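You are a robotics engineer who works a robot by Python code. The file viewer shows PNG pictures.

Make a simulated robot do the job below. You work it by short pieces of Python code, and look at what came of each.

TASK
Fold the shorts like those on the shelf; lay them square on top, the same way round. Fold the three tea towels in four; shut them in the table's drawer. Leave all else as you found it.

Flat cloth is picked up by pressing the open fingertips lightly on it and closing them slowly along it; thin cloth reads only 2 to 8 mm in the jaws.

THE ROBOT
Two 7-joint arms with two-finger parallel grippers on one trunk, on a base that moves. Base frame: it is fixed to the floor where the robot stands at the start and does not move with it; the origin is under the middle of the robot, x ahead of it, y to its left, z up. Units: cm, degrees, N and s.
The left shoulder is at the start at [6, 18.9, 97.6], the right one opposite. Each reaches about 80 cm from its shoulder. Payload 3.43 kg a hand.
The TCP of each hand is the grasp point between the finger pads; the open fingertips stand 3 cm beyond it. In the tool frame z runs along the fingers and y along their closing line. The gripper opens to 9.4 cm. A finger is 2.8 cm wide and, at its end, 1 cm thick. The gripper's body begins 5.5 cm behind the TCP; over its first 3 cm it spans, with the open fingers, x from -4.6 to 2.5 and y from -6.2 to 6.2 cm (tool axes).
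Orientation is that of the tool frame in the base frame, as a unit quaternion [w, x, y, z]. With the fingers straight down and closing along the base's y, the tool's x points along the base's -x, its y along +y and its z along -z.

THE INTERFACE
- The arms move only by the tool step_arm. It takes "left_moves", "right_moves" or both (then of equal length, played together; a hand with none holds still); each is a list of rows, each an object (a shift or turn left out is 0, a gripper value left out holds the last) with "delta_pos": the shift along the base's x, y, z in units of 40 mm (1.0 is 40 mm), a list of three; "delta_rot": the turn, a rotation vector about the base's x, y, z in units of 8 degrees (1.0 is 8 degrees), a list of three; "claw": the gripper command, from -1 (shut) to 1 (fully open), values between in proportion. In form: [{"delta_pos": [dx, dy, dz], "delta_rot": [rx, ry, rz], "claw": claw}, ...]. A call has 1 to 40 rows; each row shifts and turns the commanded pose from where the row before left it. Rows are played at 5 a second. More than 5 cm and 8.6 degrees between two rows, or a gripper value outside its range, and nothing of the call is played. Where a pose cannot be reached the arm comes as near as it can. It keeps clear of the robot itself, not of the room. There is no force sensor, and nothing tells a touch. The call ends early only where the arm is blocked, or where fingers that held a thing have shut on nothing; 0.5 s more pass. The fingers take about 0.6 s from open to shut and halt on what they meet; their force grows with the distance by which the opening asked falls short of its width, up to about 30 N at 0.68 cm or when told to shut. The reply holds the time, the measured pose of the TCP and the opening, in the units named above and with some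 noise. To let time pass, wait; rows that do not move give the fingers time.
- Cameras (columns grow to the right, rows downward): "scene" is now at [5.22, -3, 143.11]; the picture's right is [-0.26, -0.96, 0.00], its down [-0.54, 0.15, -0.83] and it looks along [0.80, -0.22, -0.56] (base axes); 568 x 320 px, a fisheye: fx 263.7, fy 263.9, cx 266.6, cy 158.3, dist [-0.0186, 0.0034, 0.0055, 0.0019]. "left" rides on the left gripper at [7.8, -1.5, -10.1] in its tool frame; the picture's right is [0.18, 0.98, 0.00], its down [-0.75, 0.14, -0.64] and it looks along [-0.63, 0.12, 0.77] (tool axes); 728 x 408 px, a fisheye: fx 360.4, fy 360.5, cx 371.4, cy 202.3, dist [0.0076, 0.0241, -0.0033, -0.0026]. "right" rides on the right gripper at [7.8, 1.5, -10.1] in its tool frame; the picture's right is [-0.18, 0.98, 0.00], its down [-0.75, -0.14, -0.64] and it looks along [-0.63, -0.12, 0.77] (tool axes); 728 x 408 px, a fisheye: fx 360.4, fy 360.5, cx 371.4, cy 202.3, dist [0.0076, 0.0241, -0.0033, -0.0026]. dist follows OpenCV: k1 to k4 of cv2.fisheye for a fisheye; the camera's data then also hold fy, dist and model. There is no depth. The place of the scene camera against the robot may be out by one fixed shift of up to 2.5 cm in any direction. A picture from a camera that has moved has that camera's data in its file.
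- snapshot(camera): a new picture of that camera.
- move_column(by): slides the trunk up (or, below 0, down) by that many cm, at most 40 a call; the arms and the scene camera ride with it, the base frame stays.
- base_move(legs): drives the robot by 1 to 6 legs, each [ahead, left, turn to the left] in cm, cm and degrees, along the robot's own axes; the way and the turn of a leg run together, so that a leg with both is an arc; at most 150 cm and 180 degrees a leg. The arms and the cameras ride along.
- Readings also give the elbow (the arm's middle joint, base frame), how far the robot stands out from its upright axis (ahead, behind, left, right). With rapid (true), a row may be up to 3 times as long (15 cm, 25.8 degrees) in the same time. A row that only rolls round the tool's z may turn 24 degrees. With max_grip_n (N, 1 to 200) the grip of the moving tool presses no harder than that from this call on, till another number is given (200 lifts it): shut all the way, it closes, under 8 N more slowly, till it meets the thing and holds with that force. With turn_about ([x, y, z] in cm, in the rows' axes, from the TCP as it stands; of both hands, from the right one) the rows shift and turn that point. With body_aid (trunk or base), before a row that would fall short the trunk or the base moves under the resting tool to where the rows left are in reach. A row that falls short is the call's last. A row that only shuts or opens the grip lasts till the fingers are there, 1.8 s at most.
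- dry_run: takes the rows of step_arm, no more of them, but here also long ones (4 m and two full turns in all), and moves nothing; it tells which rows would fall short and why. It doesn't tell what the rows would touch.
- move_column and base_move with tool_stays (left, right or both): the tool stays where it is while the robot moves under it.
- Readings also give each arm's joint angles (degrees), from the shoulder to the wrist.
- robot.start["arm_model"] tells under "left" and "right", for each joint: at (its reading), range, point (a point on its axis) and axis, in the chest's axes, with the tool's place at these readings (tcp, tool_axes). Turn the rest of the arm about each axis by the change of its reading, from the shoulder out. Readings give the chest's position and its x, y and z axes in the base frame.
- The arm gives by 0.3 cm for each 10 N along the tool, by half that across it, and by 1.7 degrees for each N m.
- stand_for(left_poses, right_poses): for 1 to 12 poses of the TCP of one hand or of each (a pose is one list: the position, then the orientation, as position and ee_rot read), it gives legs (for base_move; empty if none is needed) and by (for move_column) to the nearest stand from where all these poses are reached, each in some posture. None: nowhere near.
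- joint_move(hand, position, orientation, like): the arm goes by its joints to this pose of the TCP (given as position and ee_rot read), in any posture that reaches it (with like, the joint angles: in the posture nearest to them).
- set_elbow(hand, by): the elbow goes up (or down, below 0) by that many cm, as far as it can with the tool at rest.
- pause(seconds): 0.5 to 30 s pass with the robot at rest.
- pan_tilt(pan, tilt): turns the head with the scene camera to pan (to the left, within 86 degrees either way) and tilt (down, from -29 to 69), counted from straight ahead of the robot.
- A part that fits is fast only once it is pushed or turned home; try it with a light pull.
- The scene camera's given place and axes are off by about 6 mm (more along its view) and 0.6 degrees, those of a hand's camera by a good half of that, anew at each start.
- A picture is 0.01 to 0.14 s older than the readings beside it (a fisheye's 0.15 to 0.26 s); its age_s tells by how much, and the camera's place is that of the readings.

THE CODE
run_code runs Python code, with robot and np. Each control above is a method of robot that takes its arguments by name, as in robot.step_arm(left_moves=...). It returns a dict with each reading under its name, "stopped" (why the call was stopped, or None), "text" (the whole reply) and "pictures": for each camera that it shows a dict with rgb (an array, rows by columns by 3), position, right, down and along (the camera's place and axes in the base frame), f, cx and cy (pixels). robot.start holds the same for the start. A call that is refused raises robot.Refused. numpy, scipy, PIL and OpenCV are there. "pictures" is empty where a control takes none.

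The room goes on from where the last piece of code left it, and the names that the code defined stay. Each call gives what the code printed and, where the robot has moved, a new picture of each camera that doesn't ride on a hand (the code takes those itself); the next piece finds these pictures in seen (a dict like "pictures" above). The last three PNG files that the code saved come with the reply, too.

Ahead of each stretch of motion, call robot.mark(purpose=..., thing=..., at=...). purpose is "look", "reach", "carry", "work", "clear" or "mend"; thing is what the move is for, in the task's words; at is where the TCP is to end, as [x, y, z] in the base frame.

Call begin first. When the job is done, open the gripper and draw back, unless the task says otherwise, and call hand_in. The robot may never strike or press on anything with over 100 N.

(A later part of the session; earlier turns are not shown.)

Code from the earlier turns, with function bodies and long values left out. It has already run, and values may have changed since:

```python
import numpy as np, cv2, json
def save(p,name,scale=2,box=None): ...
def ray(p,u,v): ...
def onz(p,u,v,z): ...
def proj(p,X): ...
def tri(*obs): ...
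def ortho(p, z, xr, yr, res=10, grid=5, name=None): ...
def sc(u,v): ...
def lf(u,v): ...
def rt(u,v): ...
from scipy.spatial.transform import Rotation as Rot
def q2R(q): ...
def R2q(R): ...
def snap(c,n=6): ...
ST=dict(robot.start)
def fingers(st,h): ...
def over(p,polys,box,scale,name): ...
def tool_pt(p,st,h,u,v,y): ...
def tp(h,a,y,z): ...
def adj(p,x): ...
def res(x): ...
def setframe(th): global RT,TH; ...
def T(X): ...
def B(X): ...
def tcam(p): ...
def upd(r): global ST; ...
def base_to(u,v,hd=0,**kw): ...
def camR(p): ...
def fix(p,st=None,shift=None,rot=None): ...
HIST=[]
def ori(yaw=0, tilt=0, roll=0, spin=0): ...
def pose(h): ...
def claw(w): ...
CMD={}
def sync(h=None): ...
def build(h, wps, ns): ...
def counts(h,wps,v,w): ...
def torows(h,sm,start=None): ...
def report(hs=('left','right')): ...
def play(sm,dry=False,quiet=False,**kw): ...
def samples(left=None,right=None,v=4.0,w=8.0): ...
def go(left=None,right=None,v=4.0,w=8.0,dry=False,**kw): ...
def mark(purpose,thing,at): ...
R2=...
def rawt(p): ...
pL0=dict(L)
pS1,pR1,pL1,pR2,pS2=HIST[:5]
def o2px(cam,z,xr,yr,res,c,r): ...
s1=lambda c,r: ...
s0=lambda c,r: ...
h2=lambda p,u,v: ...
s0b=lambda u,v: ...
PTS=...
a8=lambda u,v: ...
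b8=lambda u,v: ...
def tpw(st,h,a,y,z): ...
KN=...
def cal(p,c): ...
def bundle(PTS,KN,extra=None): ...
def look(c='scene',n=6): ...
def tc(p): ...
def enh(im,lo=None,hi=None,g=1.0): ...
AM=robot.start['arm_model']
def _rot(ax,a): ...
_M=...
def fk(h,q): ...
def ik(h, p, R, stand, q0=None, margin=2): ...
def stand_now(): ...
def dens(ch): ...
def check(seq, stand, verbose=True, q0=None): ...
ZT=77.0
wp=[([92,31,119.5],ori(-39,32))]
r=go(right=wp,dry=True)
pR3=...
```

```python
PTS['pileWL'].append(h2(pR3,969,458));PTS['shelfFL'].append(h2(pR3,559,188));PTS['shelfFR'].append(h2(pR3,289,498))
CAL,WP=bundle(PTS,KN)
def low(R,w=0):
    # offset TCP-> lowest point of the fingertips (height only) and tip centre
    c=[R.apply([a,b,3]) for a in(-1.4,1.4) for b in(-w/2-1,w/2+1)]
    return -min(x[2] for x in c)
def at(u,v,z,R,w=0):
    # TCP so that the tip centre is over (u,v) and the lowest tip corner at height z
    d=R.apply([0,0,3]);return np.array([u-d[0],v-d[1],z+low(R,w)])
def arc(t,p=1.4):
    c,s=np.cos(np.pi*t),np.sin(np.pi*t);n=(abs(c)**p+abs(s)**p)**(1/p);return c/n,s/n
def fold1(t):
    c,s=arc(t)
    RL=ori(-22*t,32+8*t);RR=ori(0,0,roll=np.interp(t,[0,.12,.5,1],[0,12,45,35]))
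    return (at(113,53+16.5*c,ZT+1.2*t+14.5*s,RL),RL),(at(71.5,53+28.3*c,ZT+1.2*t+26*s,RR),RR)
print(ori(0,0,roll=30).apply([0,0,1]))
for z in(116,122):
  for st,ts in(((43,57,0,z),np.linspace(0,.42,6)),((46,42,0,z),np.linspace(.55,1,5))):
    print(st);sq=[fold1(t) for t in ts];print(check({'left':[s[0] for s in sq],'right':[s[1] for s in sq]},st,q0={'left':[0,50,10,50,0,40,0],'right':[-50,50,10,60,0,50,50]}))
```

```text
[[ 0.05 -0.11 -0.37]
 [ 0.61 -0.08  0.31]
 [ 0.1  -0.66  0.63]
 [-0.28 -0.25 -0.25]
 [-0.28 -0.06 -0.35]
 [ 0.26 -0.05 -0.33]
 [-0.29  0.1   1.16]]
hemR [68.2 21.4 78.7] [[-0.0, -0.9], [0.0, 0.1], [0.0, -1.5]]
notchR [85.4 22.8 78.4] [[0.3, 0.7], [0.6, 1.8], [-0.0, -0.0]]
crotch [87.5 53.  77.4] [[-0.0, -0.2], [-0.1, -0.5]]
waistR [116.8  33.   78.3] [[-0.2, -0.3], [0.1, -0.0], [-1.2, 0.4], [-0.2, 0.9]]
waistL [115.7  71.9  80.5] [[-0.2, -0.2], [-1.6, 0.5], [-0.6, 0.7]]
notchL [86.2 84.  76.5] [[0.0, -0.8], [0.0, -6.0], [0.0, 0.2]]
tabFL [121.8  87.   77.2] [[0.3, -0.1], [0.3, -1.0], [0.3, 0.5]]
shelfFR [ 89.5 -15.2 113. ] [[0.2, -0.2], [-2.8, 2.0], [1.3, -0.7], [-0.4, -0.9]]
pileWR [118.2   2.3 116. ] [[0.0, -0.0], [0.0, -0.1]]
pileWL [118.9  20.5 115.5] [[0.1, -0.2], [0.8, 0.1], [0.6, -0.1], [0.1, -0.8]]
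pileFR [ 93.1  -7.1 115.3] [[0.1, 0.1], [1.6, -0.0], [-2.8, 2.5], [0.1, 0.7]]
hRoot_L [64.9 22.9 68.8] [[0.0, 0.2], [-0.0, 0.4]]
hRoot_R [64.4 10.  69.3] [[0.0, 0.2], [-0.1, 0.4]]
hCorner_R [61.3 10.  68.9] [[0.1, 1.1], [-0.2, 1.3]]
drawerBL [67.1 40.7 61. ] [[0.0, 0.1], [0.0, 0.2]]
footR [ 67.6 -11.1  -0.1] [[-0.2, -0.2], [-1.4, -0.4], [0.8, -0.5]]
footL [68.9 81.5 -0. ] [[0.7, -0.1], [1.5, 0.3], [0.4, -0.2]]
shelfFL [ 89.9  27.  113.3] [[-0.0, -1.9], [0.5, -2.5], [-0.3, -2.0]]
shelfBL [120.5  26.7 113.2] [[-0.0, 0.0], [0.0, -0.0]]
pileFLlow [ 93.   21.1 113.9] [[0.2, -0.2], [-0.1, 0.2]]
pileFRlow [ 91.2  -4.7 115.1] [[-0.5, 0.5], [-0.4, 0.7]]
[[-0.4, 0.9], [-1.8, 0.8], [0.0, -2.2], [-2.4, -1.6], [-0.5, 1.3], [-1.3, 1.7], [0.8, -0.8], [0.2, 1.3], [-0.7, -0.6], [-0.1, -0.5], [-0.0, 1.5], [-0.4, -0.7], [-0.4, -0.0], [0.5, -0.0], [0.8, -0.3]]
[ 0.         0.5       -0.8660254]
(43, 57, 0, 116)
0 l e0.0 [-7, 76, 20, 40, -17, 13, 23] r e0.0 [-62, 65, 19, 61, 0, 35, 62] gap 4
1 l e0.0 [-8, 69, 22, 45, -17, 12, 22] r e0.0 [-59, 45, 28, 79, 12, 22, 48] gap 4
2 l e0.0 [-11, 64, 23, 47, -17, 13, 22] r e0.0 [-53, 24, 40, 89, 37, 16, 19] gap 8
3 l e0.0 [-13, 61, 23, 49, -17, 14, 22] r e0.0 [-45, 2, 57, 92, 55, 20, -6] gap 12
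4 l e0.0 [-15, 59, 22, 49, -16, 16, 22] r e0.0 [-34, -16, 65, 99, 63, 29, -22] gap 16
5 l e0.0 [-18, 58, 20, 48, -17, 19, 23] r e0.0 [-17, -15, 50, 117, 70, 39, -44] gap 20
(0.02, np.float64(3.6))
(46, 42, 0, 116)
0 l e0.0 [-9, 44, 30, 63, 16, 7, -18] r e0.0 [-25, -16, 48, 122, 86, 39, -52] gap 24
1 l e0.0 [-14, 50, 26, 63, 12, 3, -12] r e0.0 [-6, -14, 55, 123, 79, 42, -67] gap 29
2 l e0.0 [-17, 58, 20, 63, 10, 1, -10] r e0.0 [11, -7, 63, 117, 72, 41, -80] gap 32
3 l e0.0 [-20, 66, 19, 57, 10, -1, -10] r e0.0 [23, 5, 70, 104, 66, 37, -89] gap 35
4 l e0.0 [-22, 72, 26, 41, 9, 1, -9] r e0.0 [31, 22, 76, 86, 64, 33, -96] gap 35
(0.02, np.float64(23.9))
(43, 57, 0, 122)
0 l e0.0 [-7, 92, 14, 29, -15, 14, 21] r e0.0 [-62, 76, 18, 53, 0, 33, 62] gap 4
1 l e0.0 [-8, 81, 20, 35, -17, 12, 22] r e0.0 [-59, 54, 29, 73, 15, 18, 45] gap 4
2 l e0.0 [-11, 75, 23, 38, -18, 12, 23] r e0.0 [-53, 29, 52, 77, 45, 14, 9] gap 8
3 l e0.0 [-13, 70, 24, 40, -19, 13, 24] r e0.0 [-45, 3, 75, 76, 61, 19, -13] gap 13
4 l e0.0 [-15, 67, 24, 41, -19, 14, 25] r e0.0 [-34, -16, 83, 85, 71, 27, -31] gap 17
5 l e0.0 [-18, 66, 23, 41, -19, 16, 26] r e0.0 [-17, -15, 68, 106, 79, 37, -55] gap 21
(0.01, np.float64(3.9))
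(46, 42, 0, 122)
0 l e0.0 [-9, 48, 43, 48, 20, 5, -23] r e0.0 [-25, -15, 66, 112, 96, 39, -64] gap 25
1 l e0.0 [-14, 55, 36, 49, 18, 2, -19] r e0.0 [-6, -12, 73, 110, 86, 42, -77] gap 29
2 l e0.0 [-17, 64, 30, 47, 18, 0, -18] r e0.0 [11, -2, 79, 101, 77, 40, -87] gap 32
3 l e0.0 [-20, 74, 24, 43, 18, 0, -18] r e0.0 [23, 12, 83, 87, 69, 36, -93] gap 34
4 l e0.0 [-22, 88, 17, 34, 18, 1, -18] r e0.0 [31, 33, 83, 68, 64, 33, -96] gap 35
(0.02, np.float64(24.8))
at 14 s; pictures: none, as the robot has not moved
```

```python
print('floor things',[onz(tc(pL0),u/2,v/2,0).round(0) for u,v in[(1430,110),(1450,60),(1440,530),(1262,443)]])
import itertools,time
def legclear(st,leg=(68.9,81.5)):
    d=_rot([0,0,1],-np.radians(st[2]))@np.array([leg[0]-st[0],leg[1]-st[1],0]);return np.hypot(max(abs(d[0])-26,0),max(abs(d[1])-26,0))-2.2
def fold1(t,y0=-10,t0=32):
    c,s=arc(t)
    RL=ori(np.interp(t,[0,.5,1],[y0,-30,-22]),np.interp(t,[0,.5,1],[t0,45,35]));RR=ori(0,0,roll=np.interp(t,[0,.12,.5,1],[0,12,45,35]))
    return (at(113,53+16.5*c,ZT+1.2*t+14.5*s,RL),RL),(at(71.5,53+28.3*c,ZT+1.2*t+26*s,RR),RR)
t0_=time.time();out=[]
Q0={'left':[0,60,15,45,0,20,0],'right':[-30,50,10,70,0,45,50]}
for st in itertools.product((32,36,40),(65,72,80),(-15,-30,-45),(112,)):
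    if legclear(st)<1: continue
    sq=[fold1(t) for t in(0,.15,.3,.5)]
    out.append((st,check({'left':[s[0] for s in sq],'right':[s[1] for s in sq]},st,False,Q0),round(legclear(st),1)))
for o in out:print(o)
print(time.time()-t0_)
```

```text
floor things [array([  9., 142.,   0.]), array([ -0., 139.,   0.]), array([ 83., 277.,   0.]), array([ 84., 164.,   0.])]
((32, 65, -15, 112), (3.61, np.float64(2.3)), np.float64(3.2))
((32, 65, -30, 112), (4.48, np.float64(6.4)), np.float64(4.5))
((32, 65, -45, 112), (5.71, np.float64(5.6)), np.float64(9.6))
((32, 72, -15, 112), (5.37, np.float64(2.9)), np.float64(5.0))
((32, 72, -45, 112), (7.32, np.float64(6.7)), np.float64(4.6))
((32, 80, -15, 112), (7.4, np.float64(5.2)), np.float64(7.1))
((32, 80, -30, 112), (8.15, np.float64(3.8)), np.float64(3.0))
((36, 65, -30, 112), (3.89, np.float64(6.3)), np.float64(2.5))
((36, 65, -45, 112), (5.03, np.float64(2.9)), np.float64(6.7))
((36, 72, -15, 112), (4.94, np.float64(3.9)), np.float64(1.1))
((36, 72, -45, 112), (6.72, np.float64(5.9)), np.float64(1.8))
((36, 80, -15, 112), (7.07, np.float64(5.8)), np.float64(3.2))
((40, 65, -45, 112), (4.45, np.float64(1.9)), np.float64(3.9))
0.6442875862121582
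at 14 s; pictures: none, as the robot has not moved
```

```python
def shelfgap(ch):
    d=dens(ch);lo=np.array([89.5,-15.2,111]);hi=np.array([122,27.2,113.2]);return np.linalg.norm(np.maximum(np.maximum(lo-d,d-hi),0),axis=1).min()
def fold1(t,t0=40,t1=42,y0=15,r1=-25,rm=-30,tl=0):
    c,s=arc(t)
    RR=ori(y0*(1-t),t0+(t1-t0)*t);RL=ori(0,tl*t,roll=np.interp(t,[0,.3,.7,1],[0,rm/2,rm,r1]))
    return (at(71.5,53+28.3*c,ZT+1.2*t+25*s,RL),RL),(at(113,53+16.5*c,ZT+1.2*t+14.5*s,RR),RR)
Q0={'left':[0,10,15,110,0,45,0],'right':[-20,60,10,50,0,20,20]}
for st in itertools.product((43,45),(52,55),(0,12),(112,118,124)):
    if legclear(st)<.8: continue
    sq=[fold1(t) for t in np.linspace(0,1,8)]
    print(st,check({'left':[s[0] for s in sq],'right':[s[1] for s in sq]},st,False,Q0),round(legclear(st),1),round(shelfgap(ik('right',*sq[-1][1],st,Q0['right'])[2]),1))
```

```text
(43, 52, 0, 112) (7.12, np.float64(1.7)) 1.3 9.0
(43, 52, 0, 118) (4.39, np.float64(5.8)) 1.3 9.0
(43, 52, 0, 124) (5.86, np.float64(2.1)) 1.3 9.0
(43, 52, 12, 112) (0.02, np.float64(7.9)) 3.3 9.0
(43, 52, 12, 118) (0.04, np.float64(8.5)) 3.3 9.0
(43, 52, 12, 124) (2.7, np.float64(8.1)) 3.3 9.0
(43, 55, 12, 112) (0.02, np.float64(8.0)) 2.6 9.6
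(43, 55, 12, 118) (0.48, np.float64(8.2)) 2.6 9.5
(43, 55, 12, 124) (8.41, np.float64(3.6)) 2.6 9.5
(45, 52, 0, 112) (1.34, np.float64(5.2)) 1.3 8.9
(45, 52, 0, 118) (7.54, np.float64(1.9)) 1.3 8.8
(45, 52, 0, 124) (6.32, np.float64(1.7)) 1.3 8.8
(45, 52, 12, 112) (0.02, np.float64(7.3)) 1.3 9.0
(45, 52, 12, 118) (0.02, np.float64(7.3)) 1.3 9.0
(45, 52, 12, 124) (9.45, np.float64(3.1)) 1.3 9.0
at 14 s; pictures: none, as the robot has not moved
```

```python
for st in[(43,53,12,116),(43,52,22,116)]:
  for kw in[dict(),dict(r1=-45,rm=-45),dict(r1=-55,rm=-55),dict(r1=-45,rm=-45,t1=25),dict(r1=-45,rm=-45,t1=50),dict(r1=-45,rm=-45,tl=25),dict(r1=-10,rm=-45,tl=50)]:
    sq=[fold1(t,**kw) for t in np.linspace(0,1,9)]
    print(st,kw,check({'left':[s[0] for s in sq],'right':[s[1] for s in sq]},st,False,Q0),round(legclear(st),1))
sq=[fold1(t,r1=-45,rm=-45) for t in np.linspace(0,1,9)];st=(43,53,12,116)
check({'left':[s[0] for s in sq],'right':[s[1] for s in sq]},st,True,Q0)
for h,i in(('left',0),('right',1)):print(ik(h,*sq[-1][i],st,Q0[h])[2].round(0).tolist())
```

```text
(43, 53, 12, 116) {} (0.02, np.float64(7.6)) 3.1
(43, 53, 12, 116) {'r1': -45, 'rm': -45} (0.02, np.float64(10.5)) 3.1
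(43, 53, 12, 116) {'r1': -55, 'rm': -55} (0.02, np.float64(12.3)) 3.1
(43, 53, 12, 116) {'r1': -45, 'rm': -45, 't1': 25} (0.02, np.float64(11.4)) 3.1
(43, 53, 12, 116) {'r1': -45, 'rm': -45, 't1': 50} (0.41, np.float64(9.1)) 3.1
(43, 53, 12, 116) {'r1': -45, 'rm': -45, 'tl': 25} (0.02, np.float64(9.1)) 3.1
(43, 53, 12, 116) {'r1': -10, 'rm': -45, 'tl': 50} (0.02, np.float64(3.7)) 3.1
(43, 52, 22, 116) {} (0.02, np.float64(8.8)) 6.9
(43, 52, 22, 116) {'r1': -45, 'rm': -45} (0.02, np.float64(14.0)) 6.9
(43, 52, 22, 116) {'r1': -55, 'rm': -55} (0.02, np.float64(16.0)) 6.9
(43, 52, 22, 116) {'r1': -45, 'rm': -45, 't1': 25} (0.02, np.float64(13.0)) 6.9
(43, 52, 22, 116) {'r1': -45, 'rm': -45, 't1': 50} (1.03, np.float64(12.4)) 6.9
(43, 52, 22, 116) {'r1': -45, 'rm': -45, 'tl': 25} (1.24, np.float64(13.5)) 6.9
(43, 52, 22, 116) {'r1': -10, 'rm': -45, 'tl': 50} (4.18, np.float64(7.4)) 6.9
0 l e0.0 [6, 40, 39, 105, -1, -4, -17] r e0.0 [-21, 91, 10, 24, -38, 19, 50] gap 28
1 l e0.0 [4, 51, -13, 143, -97, -9, 81] r e0.0 [-19, 71, 28, 31, -45, 16, 58] gap 28
2 l e0.0 [-1, 37, -9, 144, -122, -22, 113] r e0.0 [-16, 57, 38, 36, -49, 15, 61] gap 27
3 l e0.0 [-11, 27, -9, 145, -122, -32, 125] r e0.0 [-12, 45, 44, 42, -50, 13, 61] gap 25
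4 l e0.0 [-26, 23, -11, 143, -114, -36, 135] r e0.0 [-7, 37, 48, 49, -51, 9, 59] gap 21
5 l e0.0 [-40, 34, -7, 137, -83, -36, 116] r e0.0 [-1, 34, 57, 45, -56, 6, 61] gap 19
6 l e0.0 [-49, 47, -4, 126, -63, -39, 104] r e0.0 [4, 36, 65, 37, -60, 3, 63] gap 16
7 l e0.0 [-57, 60, -4, 112, -55, -38, 103] r e0.0 [8, 41, 70, 27, -61, 1, 63] gap 12
8 l e0.0 [-62, 77, -5, 94, -52, -36, 105] r e0.0 [11, 52, 72, 14, -62, 1, 63] gap 10
[[45.0, 73.0, 116.0], [52.0, 64.0, 127.0], [61.0, 53.0, 118.0], [66.0, 48.0, 112.0], [71.0, 41.0, 96.0], [71.0, 36.0, 91.0], [71.0, 27.0, 81.0], [71.0, 25.0, 79.0]]
[[53.0, 36.0, 116.0], [66.0, 36.0, 124.0], [82.0, 36.0, 119.0], [89.0, 36.0, 113.0], [97.0, 36.0, 97.0], [102.0, 37.0, 91.0], [111.0, 36.0, 81.0], [113.0, 36.0, 79.0]]
at 14 s; pictures: none, as the robot has not moved
```

```python
def hemP(t):
    c,s=arc(t);R=ori(0,0,roll=np.interp(t,[0,.1,.33,.6,1],[0,12,45,45,32]))
    return at(71.5+np.interp(t,[0,.3,.5,.7,1],[0,2.5,1,.5,0]),53+28*c,ZT+1.0*t+24*s,R),R
def waistP(t):
    c,s=arc(t);R=ori(np.interp(t,[0,1],[-5,-15]),np.interp(t,[0,.5,1],[34,42,42]))
    return at(113.5,53+16.5*c,ZT+1.0*t+14*s,R),R
Q0={'left':[0,60,15,45,0,20,0],'right':[-50,40,10,80,0,50,50]}
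stA=(40,62,0,116);stB=(44,45,0,116)
print(legclear(stA),legclear(stB))
park=([88,110,100],ori(15,20))
check({'left':[park]*3,'right':[hemP(t) for t in(0,.15,.33)]},stA,True,Q0)
check({'left':[waistP(t) for t in(0,.25,.5)],'right':[hemP(t) for t in(.33,.42,.52)]},stA,True,Q0)
check({'left':[waistP(t) for t in(.5,.75,1)],'right':[hemP(t) for t in(.52,.76,1)]},stB,True,Q0)
for a,b in[(0,.33),(.25,.42),(.5,.52),(.75,.76),(1,1)]:
    w,h=waistP(a),hemP(b);w=w[0]+w[1].apply([0,0,3]);h=h[0]+h[1].apply([0,0,3]);print(w.round(1),h.round(1),np.linalg.norm(w-h).round(1))
print(shelfgap(ik('left',*waistP(1),stB,Q0['left'])[2]))
```

```text
0.7000000000000055 8.3
0 l e0.0 [38, 28, 31, 75, 16, 29, -35] r e0.0 [-56, 62, 18, 73, 0, 27, 56] gap 20
1 l e0.0 [38, 28, 31, 75, 16, 29, -35] r e0.0 [-42, 22, 49, 85, 53, 18, -8] gap 28
2 l e0.0 [38, 28, 31, 75, 16, 29, -35] r e0.0 [-12, -13, 79, 85, 73, 46, -49] gap 37
0 l e0.0 [-11, 93, 5, 25, -8, 23, 12] r e0.0 [-12, -1, 62, 97, 79, 45, -59] gap 16
1 l e0.0 [-17, 74, 16, 34, -17, 20, 23] r e0.0 [0, -7, 57, 104, 66, 51, -56] gap 21
2 l e0.0 [-26, 78, 9, 26, -22, 28, 32] r e0.0 [18, 18, 14, 130, 57, 53, -67] gap 21
0 l e0.0 [-10, 46, 32, 58, 7, 2, -7] r e0.0 [-21, -16, 57, 112, 81, 42, -50] gap 23
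1 l e0.0 [-20, 77, -12, 75, 69, -5, -64] r e0.0 [15, -6, 68, 107, 63, 44, -73] gap 30
2 l e0.0 [-26, 96, -13, 51, 120, -8, -112] r e0.0 [32, 21, 77, 80, 55, 33, -86] gap 34
[113.5  69.5  77.8] [73.8 65.5 96.2] 44.0
[113.5  63.1  86.6] [73.1 59.5 99.9] 42.7
[113.5  53.   92.4] [ 72.4  51.3 101.9] 42.2
[113.5  42.9  87.2] [71.9 35.4 92.6] 42.6
[113.5  36.5  78.9] [71.5 25.  78.5] 43.5
19.078324925293145
at 14 s; pictures: none, as the robot has not moved
```

```python
Rh=ori(0,0,roll=-3)
pre=at(71.5,83.3,ZT+6,Rh,5)
mark('reach','the left hem corner of the shorts',pre)
base_to(39.3,61);r=upd(robot.move_column(by=-13));sync();print(stand_now())
wl=[([90,100,103],ori(8,15),5),([90,108,100],ori(12,22),5)]
wr=[([80,62,97],ori(-15,10),6),(pre,Rh,5)]
r=go(left=wl,right=wr,dry=True)
if 'short' not in r['text']:
    go(left=wl,right=wr)
    R4=look('right');pR4=HIST[-1];S4=look();save(R4,'r.png');ortho(R4,ZT+.2,(60,100),(62,95),res=25,grid=2,name='o.png')
```

```text
base [39. 61.  0.] -0.5 None
(np.float64(39.55315134374065), np.float64(60.984961414918885), np.float64(-0.20420574429143298), np.float64(116.64))
dry 13 every row is in reach
left [ 89.89 107.97  99.91] off [-0.11 -0.03 -0.09] 0.2 w 4.97 q [35.8, 35.2, 18.7, 82.3, 20.9, 24.8, -41.4]
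right [71.42 83.5  86.06] off [-0.08  0.04 -0.12] 0.2 w 5.11 q [-58.7, 61.3, 11.7, 68.3, -2.4, 41.4, 60.2]
at 22 s; pictures: scene, r.png, o.png
```

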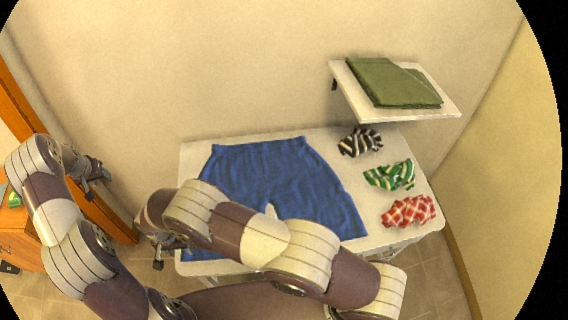

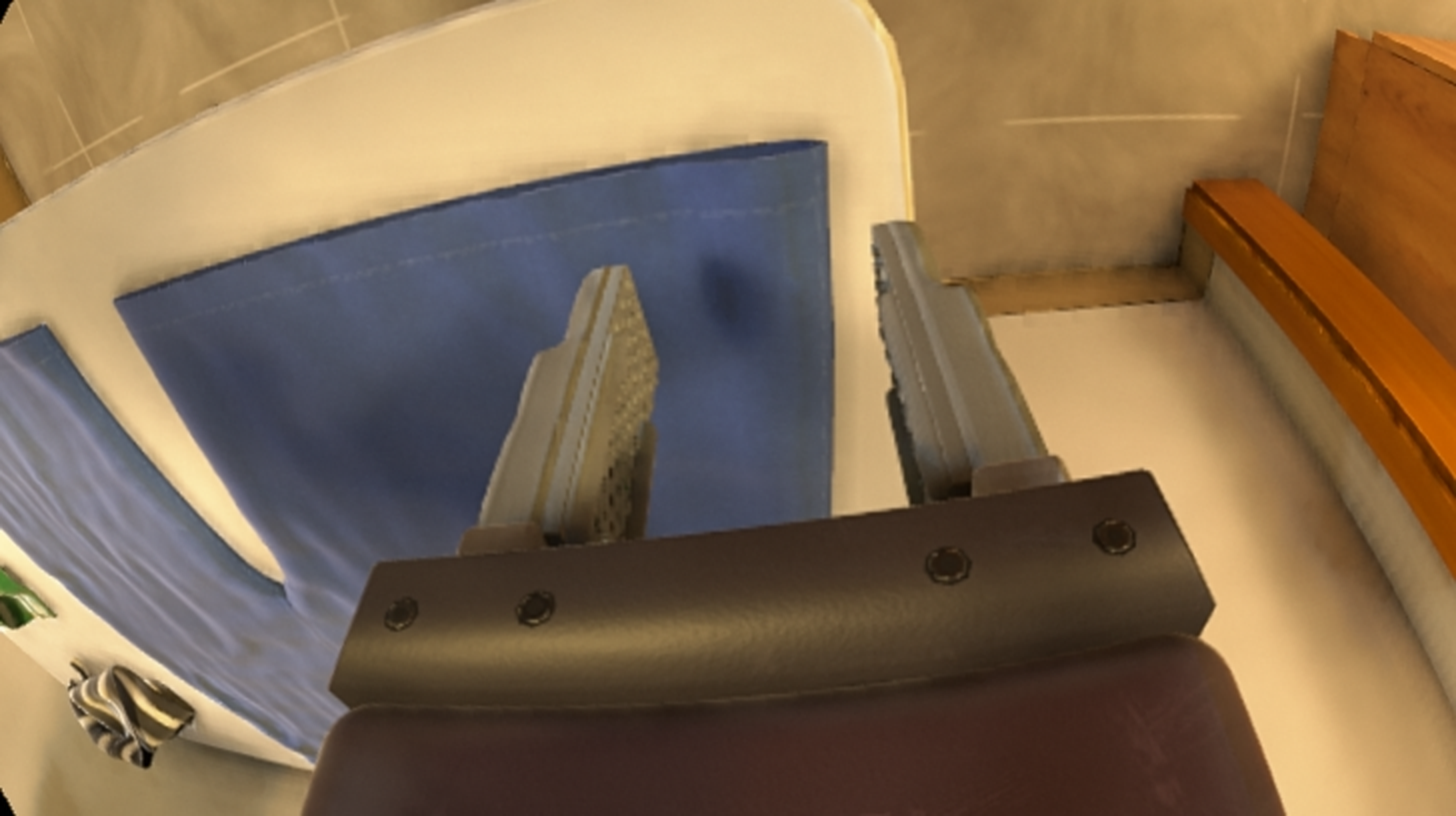

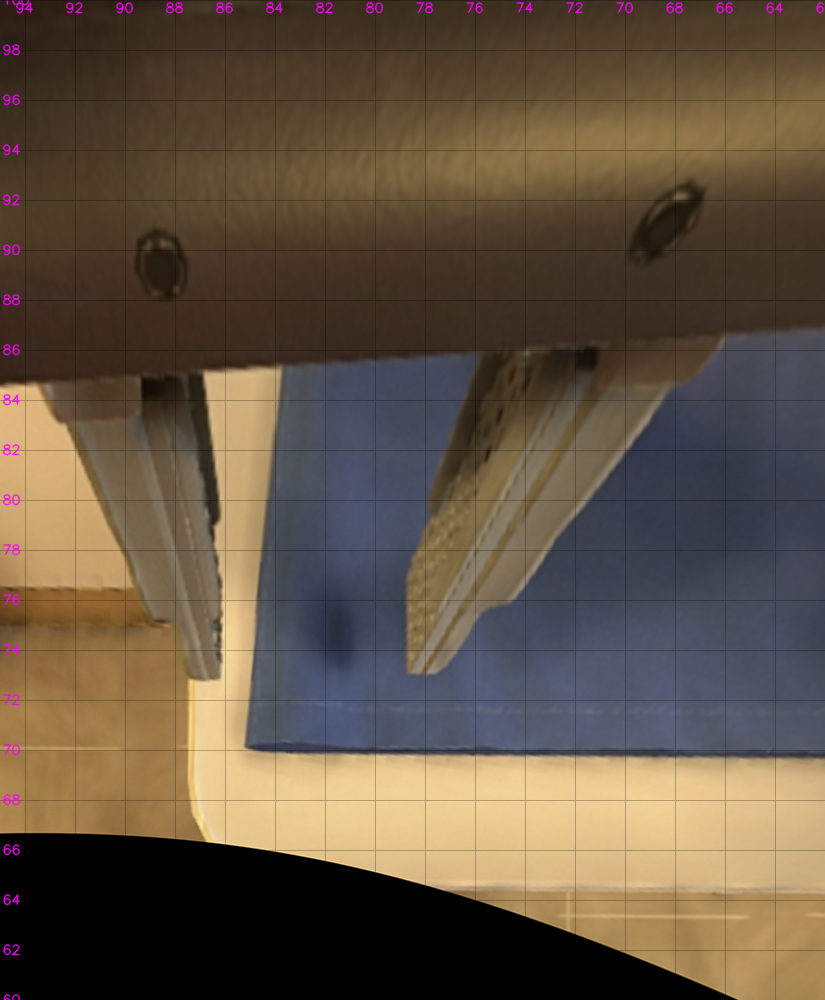

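```python
for z in(76.5,77,77.5,78):
    print(z,[onz(R4,u/2-.25,v/2-.25,z).round(1)[:2].tolist() for u,v in[(828,143),(115,301),(45,325),(286,594)]])
ortho(S4,ZT+.3,(60,126),(-18,92),res=12,name='o.png');
```

```text
76.5 [[70.4, 85.3], [70.0, 54.1], [69.9, 46.8], [91.2, 50.0]]
77 [[70.2, 85.3], [69.9, 54.9], [69.7, 47.8], [90.5, 50.9]]
77.5 [[70.1, 85.3], [69.7, 55.7], [69.6, 48.8], [89.8, 51.7]]
78 [[69.9, 85.3], [69.5, 56.5], [69.4, 49.8], [89.1, 52.6]]
at 22 s; pictures: o.png
```

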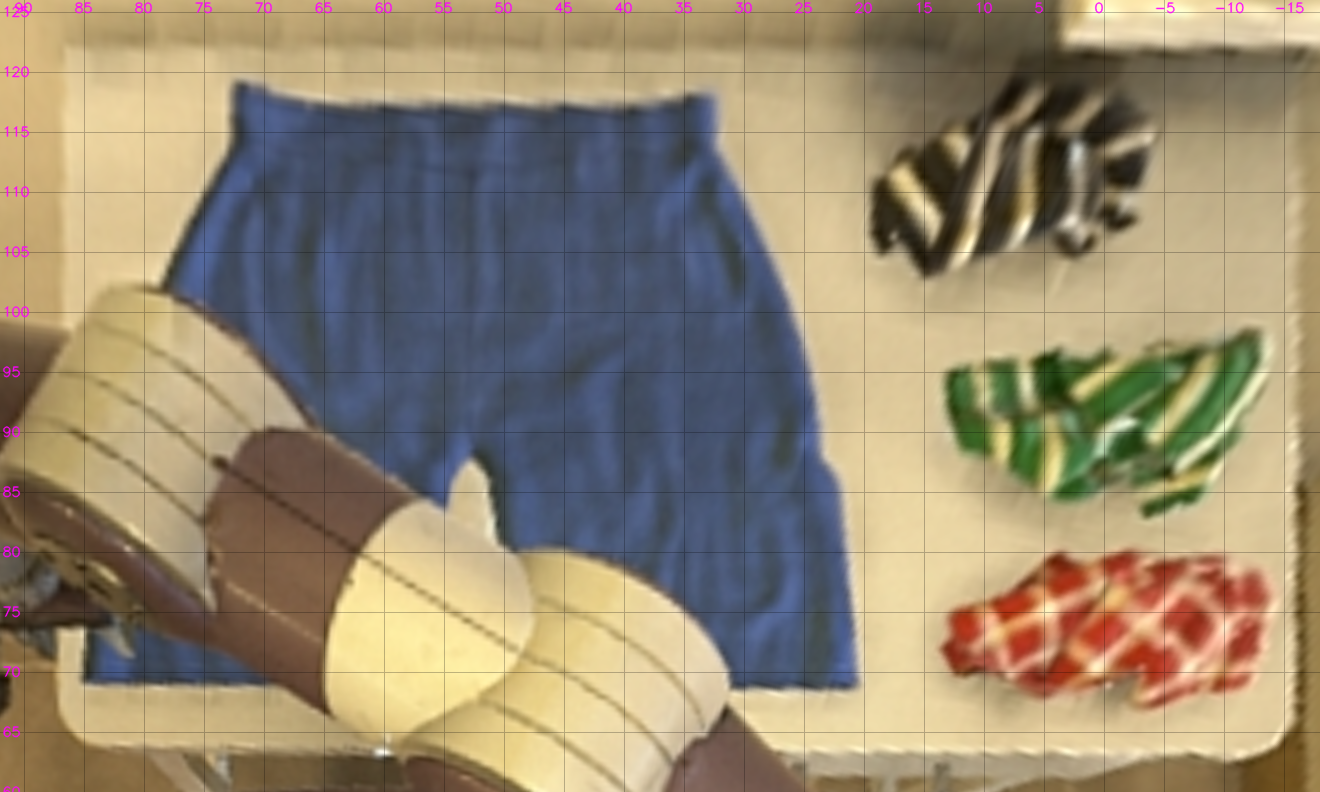

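```python
mark('reach','the left hem corner of the shorts',at(72.3,83.5,77.8,Rh,5))
go(right=[(at(72.3,83.5,79.2,Rh,5),Rh,5)],v=1.5)
R5=look('right');pR5=HIST[-1];save(R5,'r.png')
# match features between the two views
def stereo(A,Bc,box,zs,res=25):
    out=[]
    for z in zs:
        a=ortho(A,z,box[0],box[1],res,0).astype(float);b=ortho(Bc,z,box[0],box[1],res,0).astype(float)
        a-=a.mean((0,1));b-=b.mean((0,1));out.append((a*b).sum()/np.sqrt((a*a).sum()*(b*b).sum()))
    return zs[int(np.argmax(out))].round(2),round(max(out),3)
print(stereo(R4,R5,((69,71.2),(72,84)),np.arange(76,80,.05)))
print(stereo(R4,R5,((68.5,74),(52,62)),np.arange(76,80,.05)))
```

```text
right [72.23 83.75 82.2 ] off [-0.07  0.1  -0.18] 0.4 w 5.11 q [-58.0, 68.5, 11.0, 62.5, -2.5, 40.8, 59.7]
(np.float64(78.1), np.float64(0.988))
(np.float64(76.55), np.float64(0.989))
at 23 s; pictures: scene, r.png
```

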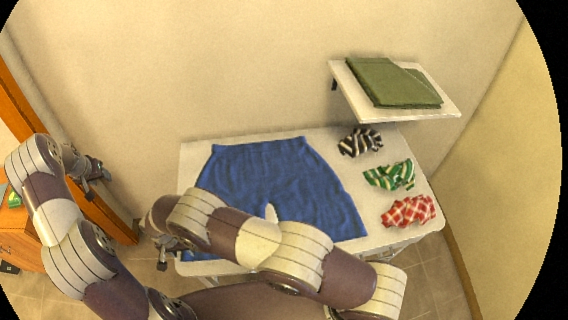

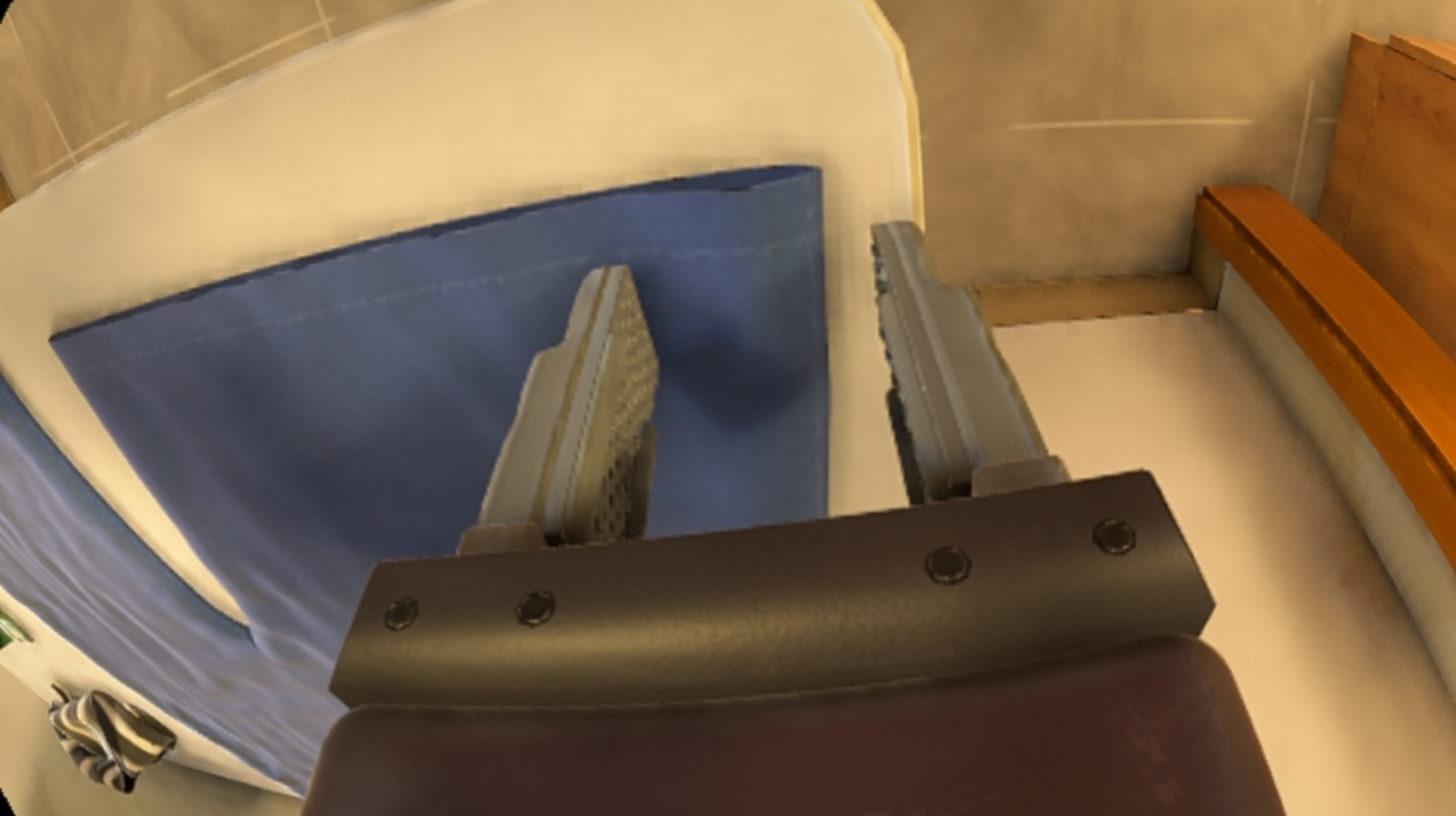

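```python
report()
print(tri((R4,828/2-.25,143/2-.25),(R5,821/2-.25,169/2-.25)))
print(tri((R4,115/2-.25,301/2-.25),(R5,51/2-.25,340/2-.25)))
print(tri((R4,286/2-.25,594/2-.25),(R5,251/2-.25,638/2-.25)))
for z in(76.5,77,77.5,78):
    print(z,[onz(R5,u/2-.25,v/2-.25,z).round(1)[:2].tolist() for u,v in[(821,169),(51,340),(251,638),(918,200)]])
```

```text
left [ 89.92 108.01  99.9 ] off [-0.08  0.01 -0.1 ] 0.3 w 4.97 q [35.8, 35.2, 18.7, 82.3, 20.9, 24.8, -41.4]
right [72.23 83.75 82.2 ] off [-0.07  0.1  -0.18] 0.4 w 5.11 q [-58.0, 68.5, 11.0, 62.5, -2.5, 40.8, 59.7]
(array([69.97, 85.27, 77.78]), [0.01, 0.01])
(array([70.14, 53.9 , 76.36]), [0.06, 0.06])
(array([90.78, 50.56, 76.83]), [0.04, 0.04])
76.5 [[70.5, 85.3], [70.2, 54.2], [91.4, 49.8], [71.6, 87.5]]
77 [[70.3, 85.3], [70.0, 55.1], [90.5, 50.9], [71.3, 87.4]]
77.5 [[70.1, 85.3], [69.8, 56.1], [89.7, 52.1], [71.1, 87.4]]
78 [[69.9, 85.3], [69.6, 57.1], [88.8, 53.2], [70.9, 87.3]]
at 23 s; pictures: none, as the robot has not moved
```

```python
def tipz(h):
    p,R=pose(h);return p[2]-low(R,ST[h+'_gripper_width'])
for z in(77.9,77.5,77.1):
    go(right=[(at(72.3,83.4,z,Rh,5),Rh,5)],v=.5,quiet=True)
    off=pose('right')[0]-CMD['right'][0];print(z,round(tipz('right'),2),off.round(2),ST['right_joint angles'],ST['chest position'])
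    if off[2]>0.02:break
R6=look('right');save(R6,'r.png')
```

```text
77.9 78.36 [-0.03  0.2   0.44] [-57.9, 69.5, 11.2, 61.7, -2.3, 39.7, 59.4] [49.68, 52.98, 116.67]
at 24 s; pictures: scene, r.png
```

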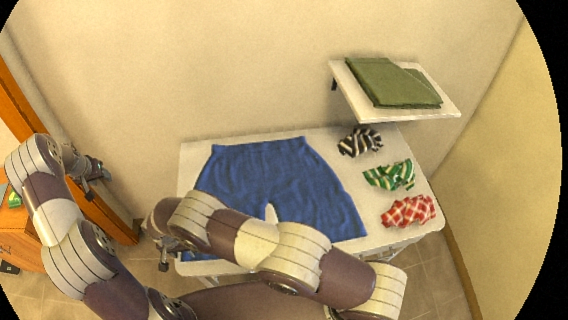

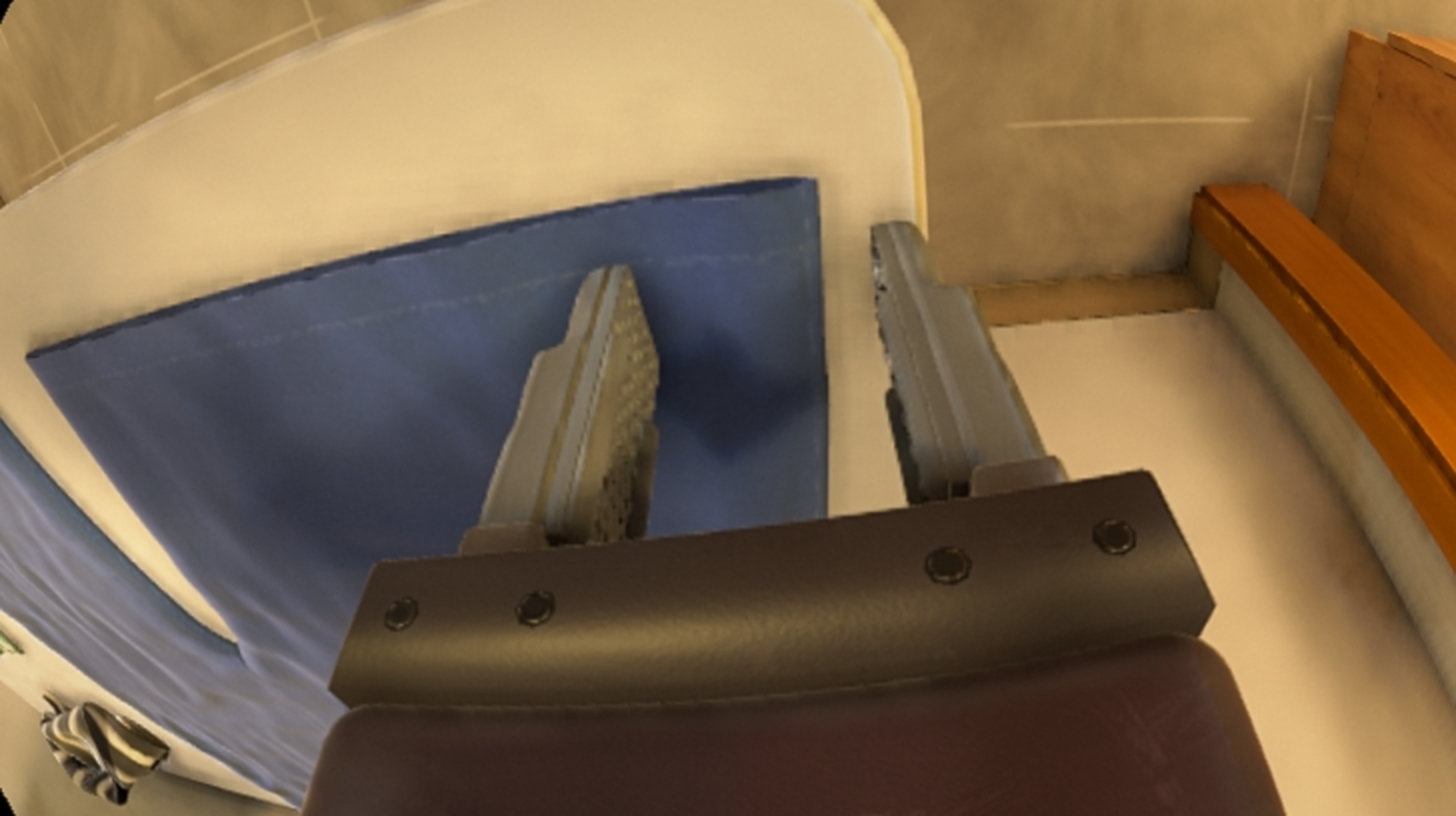

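```python
mark('reach','the left hem corner of the shorts',at(72.3,81.4,78.1,Rh,0))
go(right=[(at(72.3,83.1,78.15,Rh,4.4),Rh,4.4,None,1),(at(72.3,81.4,78.1,Rh,0),Rh,0,None,8),(None,None,0,None,1)])
R7=look('right');save(R7,'r.png')
```

```text
right [72.33 81.87 81.57] off [0.03 0.31 0.42] 0.5 w 0.77 q [-56.8, 65.6, 13.9, 66.7, -3.1, 35.7, 59.3]
at 26 s; pictures: scene, r.png
```

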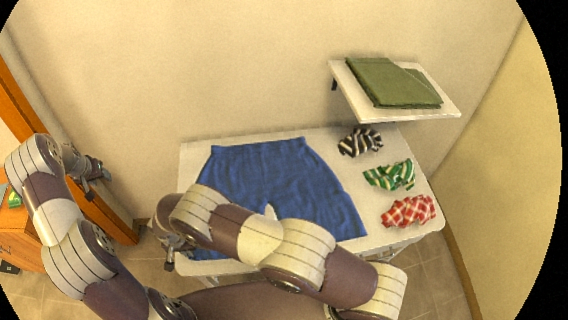

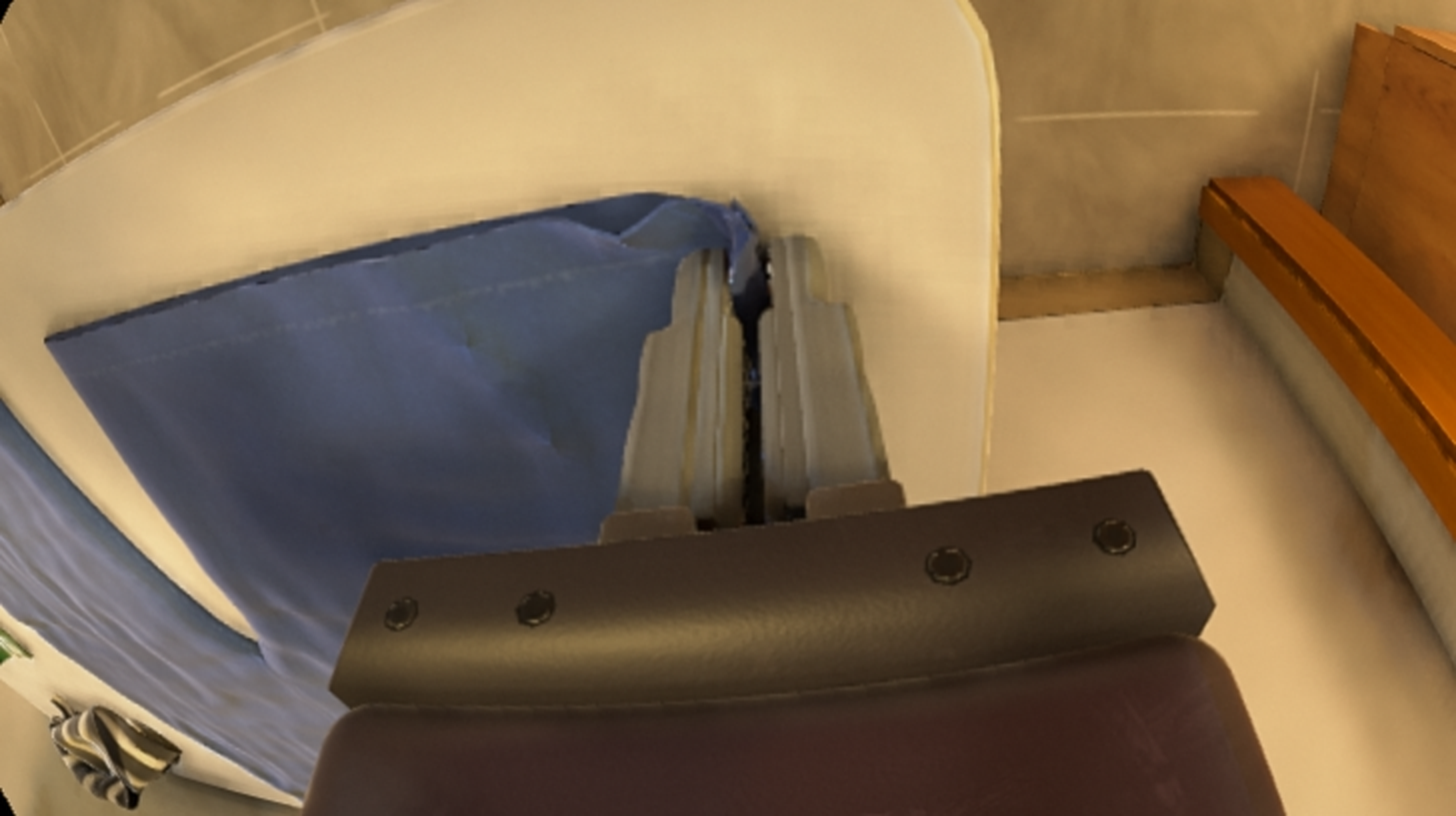

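```python
ZT=78.2;ZV=77.6
def hemP(t):
    c,s=arc(t);R=ori(0,0,roll=np.interp(t,[0,.1,.33,.6,1],[-3,10,45,45,32]))
    return at(72.3+np.interp(t,[0,.3,.5,.7,1],[0,2.5,1,.3,-.5]),53+28.4*c,ZT+1.0*t+23*s,R),R
def waistP(t):
    c,s=arc(t);R=ori(np.interp(t,[0,1],[-5,-20]),np.interp(t,[0,.5,1],[36,42,38]))
    return at(113.5,53+16.5*c,ZT+1.0*t+14*s,R),R
Rw=ori(-5,38)
ts=np.linspace(0,.33,7)[1:]
wr=[(*hemP(t),0,None,2) for t in ts]
p0,Rl0=CMD['left'];pl1=at(110,71,ZT+7,Rw,5.5)
fr=[0,.04,.14,.3,.5,.7]
wl=[(p0+(pl1-p0)*f,Rot.from_rotvec((Rw*Rl0.inv()).as_rotvec()*f)*Rl0,5.3) for f in fr]+[(pl1,Rw,5.5)]
wr.append((None,None,0))
sm=samples(wl,wr,v=3.5)
print(check({h:sm[h][::3] for h in sm},stand_now(),False))
r=play(sm,dry=True)
if 'short' not in r['text']:
    mark('work','fold the shorts lengthwise: lift the hem corner',hemP(.33)[0]);play(sm)
    L8=look('left');S8=look();save(L8,'l.png');ortho(L8,ZV+.3,(95,124),(55,88),res=25,grid=2,name='o.png');save(S8,'s.png',4,(120,100,400,300))
```

```text
(0.02, np.float64(20.3))
dry 18 every row is in reach
left [108.1   71.17  88.41] off [-0.06  0.01 -0.02] 0.4 w 5.56 q [-8.4, 76.0, -11.5, 78.3, 58.3, -2.5, -55.6]
right [74.55 63.55 98.65] off [-0.03 -0.02 -0.1 ] 0.3 w 0.42 q [-13.9, -2.7, 66.8, 90.5, 77.9, 44.4, -53.9]
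at 31 s; pictures: scene, l.png, o.png, s.png
```

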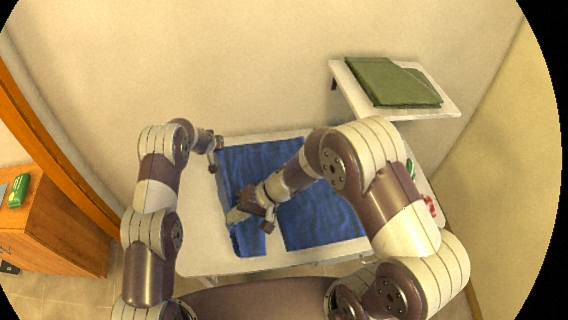

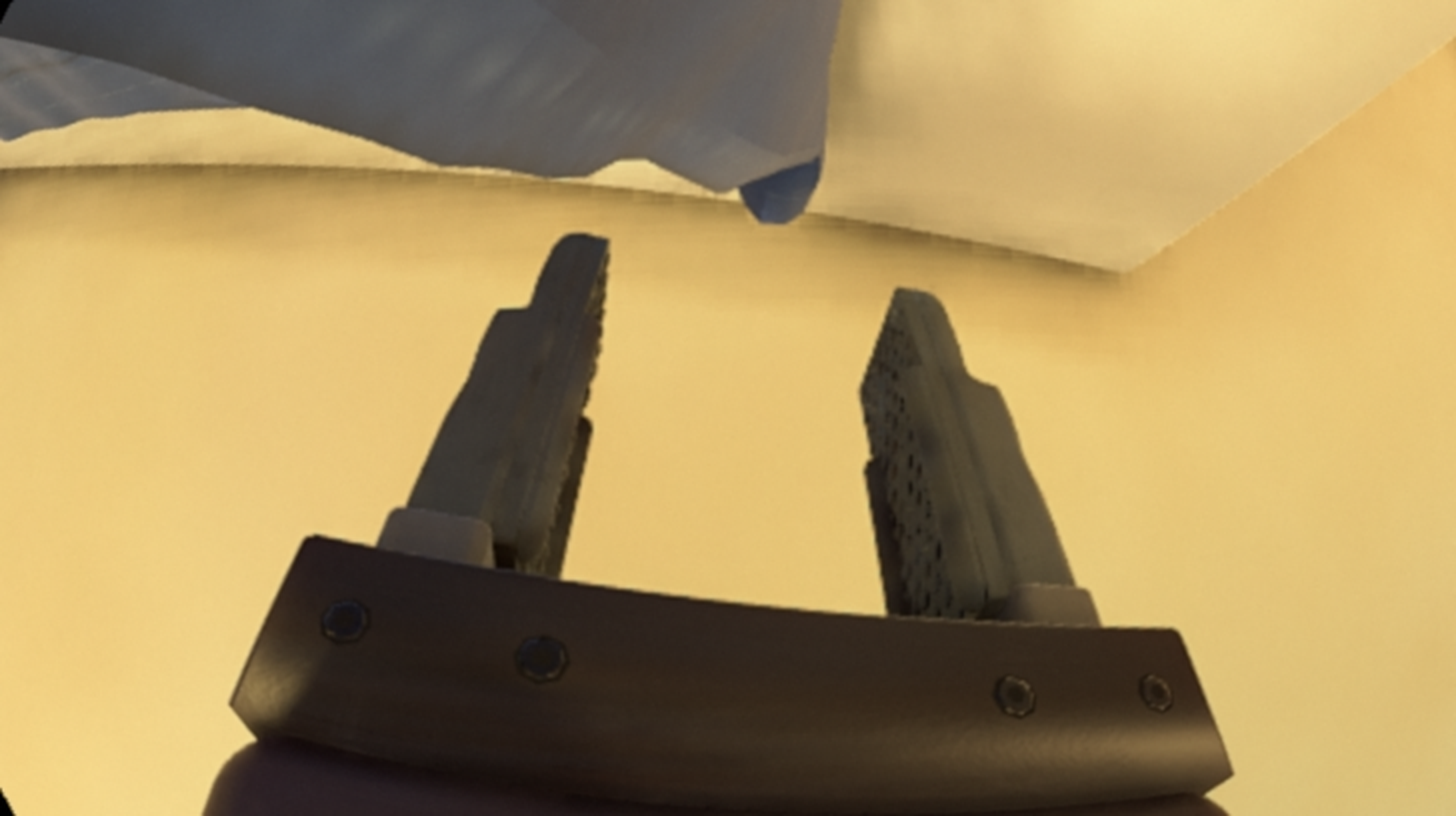

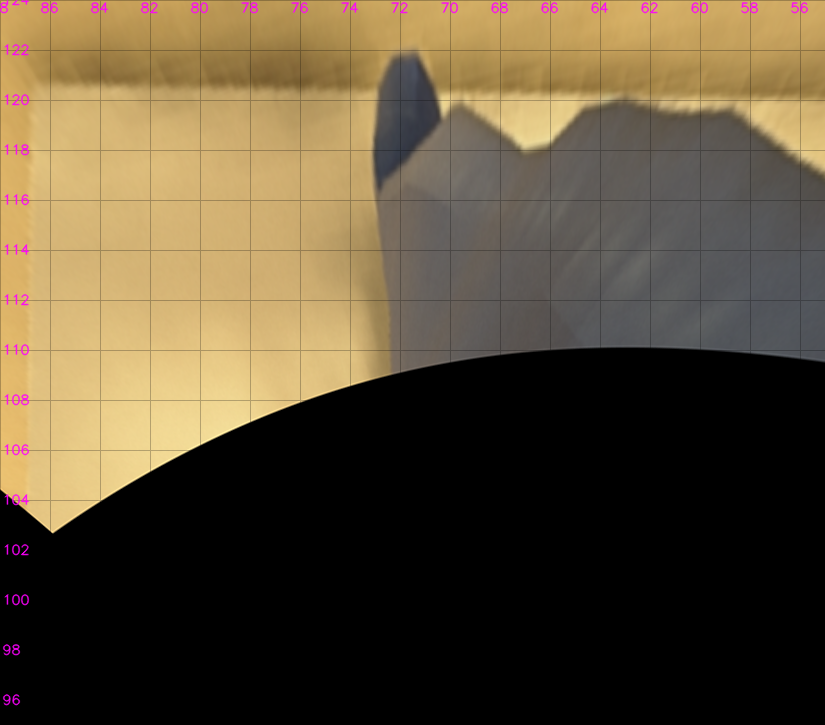

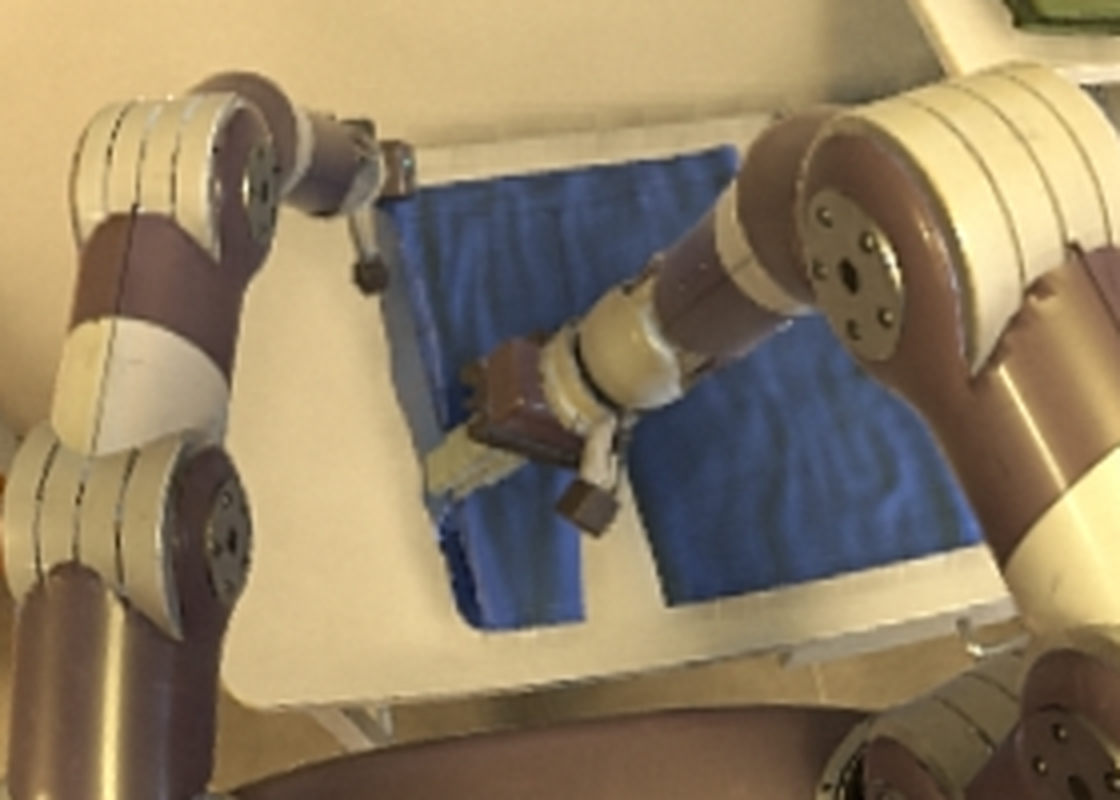

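```python
Rw=ori(-6,35,roll=-2)
wl=[(at(114.6,71,ZT+4,Rw,5.5),Rw,5.5),(at(114.8,71,78.4,Rw,5.5),Rw,5.5,1.2)]
r=go(left=wl,v=2.5,dry=True)
if 'short' not in r['text']:
    mark('reach','the left end of the waistband of the shorts',wl[-1][0]);go(left=wl,v=2.5);print(tipz('left'))
    L9=look('left');save(L9,'l.png');S9=look();save(S9,'s.png',4,(120,100,400,300))
```

```text
dry 7 left hand would fall short: row 1, 2, 3 (row 1: the arm can't take that pose from this posture; short by 1.3 cm and 1.0 degrees; another posture of the arm reaches the last pose; with body_aid the robot looks for a place from which the rows are in reach)
at 31 s; pictures: scene
```

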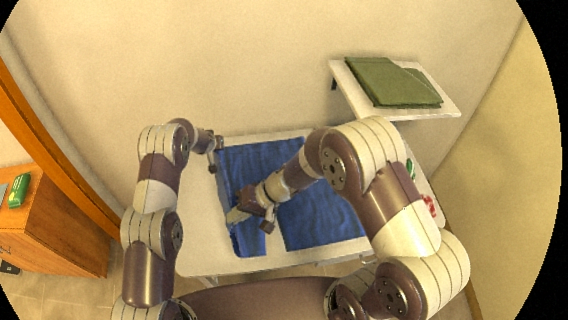

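```python
for yaw,tilt,roll in[(-9,35,0),(-12,35,0),(-12,35,-2),(-15,35,-2),(-9,38,0),(-5,38,0),(-5,42,-2)]:
    Rw=ori(yaw,tilt,roll=roll)
    wl=[(at(110.5,71,ZT+6.2,Rw,5.5),Rw,5.5),(at(114.6,71,ZT+3.5,Rw,5.5),Rw,5.5),(at(114.8,71,78.4,Rw,5.5),Rw,5.5,1.2)]
    print(yaw,tilt,roll,end=' ');r=go(left=wl,v=2.,dry=True)
```

```text
-9 35 0 dry 7 left hand would fall short: row 1, 2, 3, 4 (row 1: the arm can't take that pose from this posture; short by 0.7 cm and 3.0 degrees; another posture of the arm reaches the last pose; with body_aid the robot looks for a place from which the rows are in reach)
-12 35 0 dry 7 every row is in reach
-12 35 -2 dry 7 every row is in reach
-15 35 -2 dry 8 every row is in reach
-9 38 0 dry 7 every row is in reach
-5 38 0 dry 7 left hand would fall short: row 2, 4 (row 2: the arm can't take that pose from this posture; short by 0.5 cm and 0.0 degrees; another posture of the arm reaches the last pose; with body_aid the robot looks for a place from which the rows are in reach)
-5 42 -2 dry 7 every row is in reach
at 31 s; pictures: scene
```

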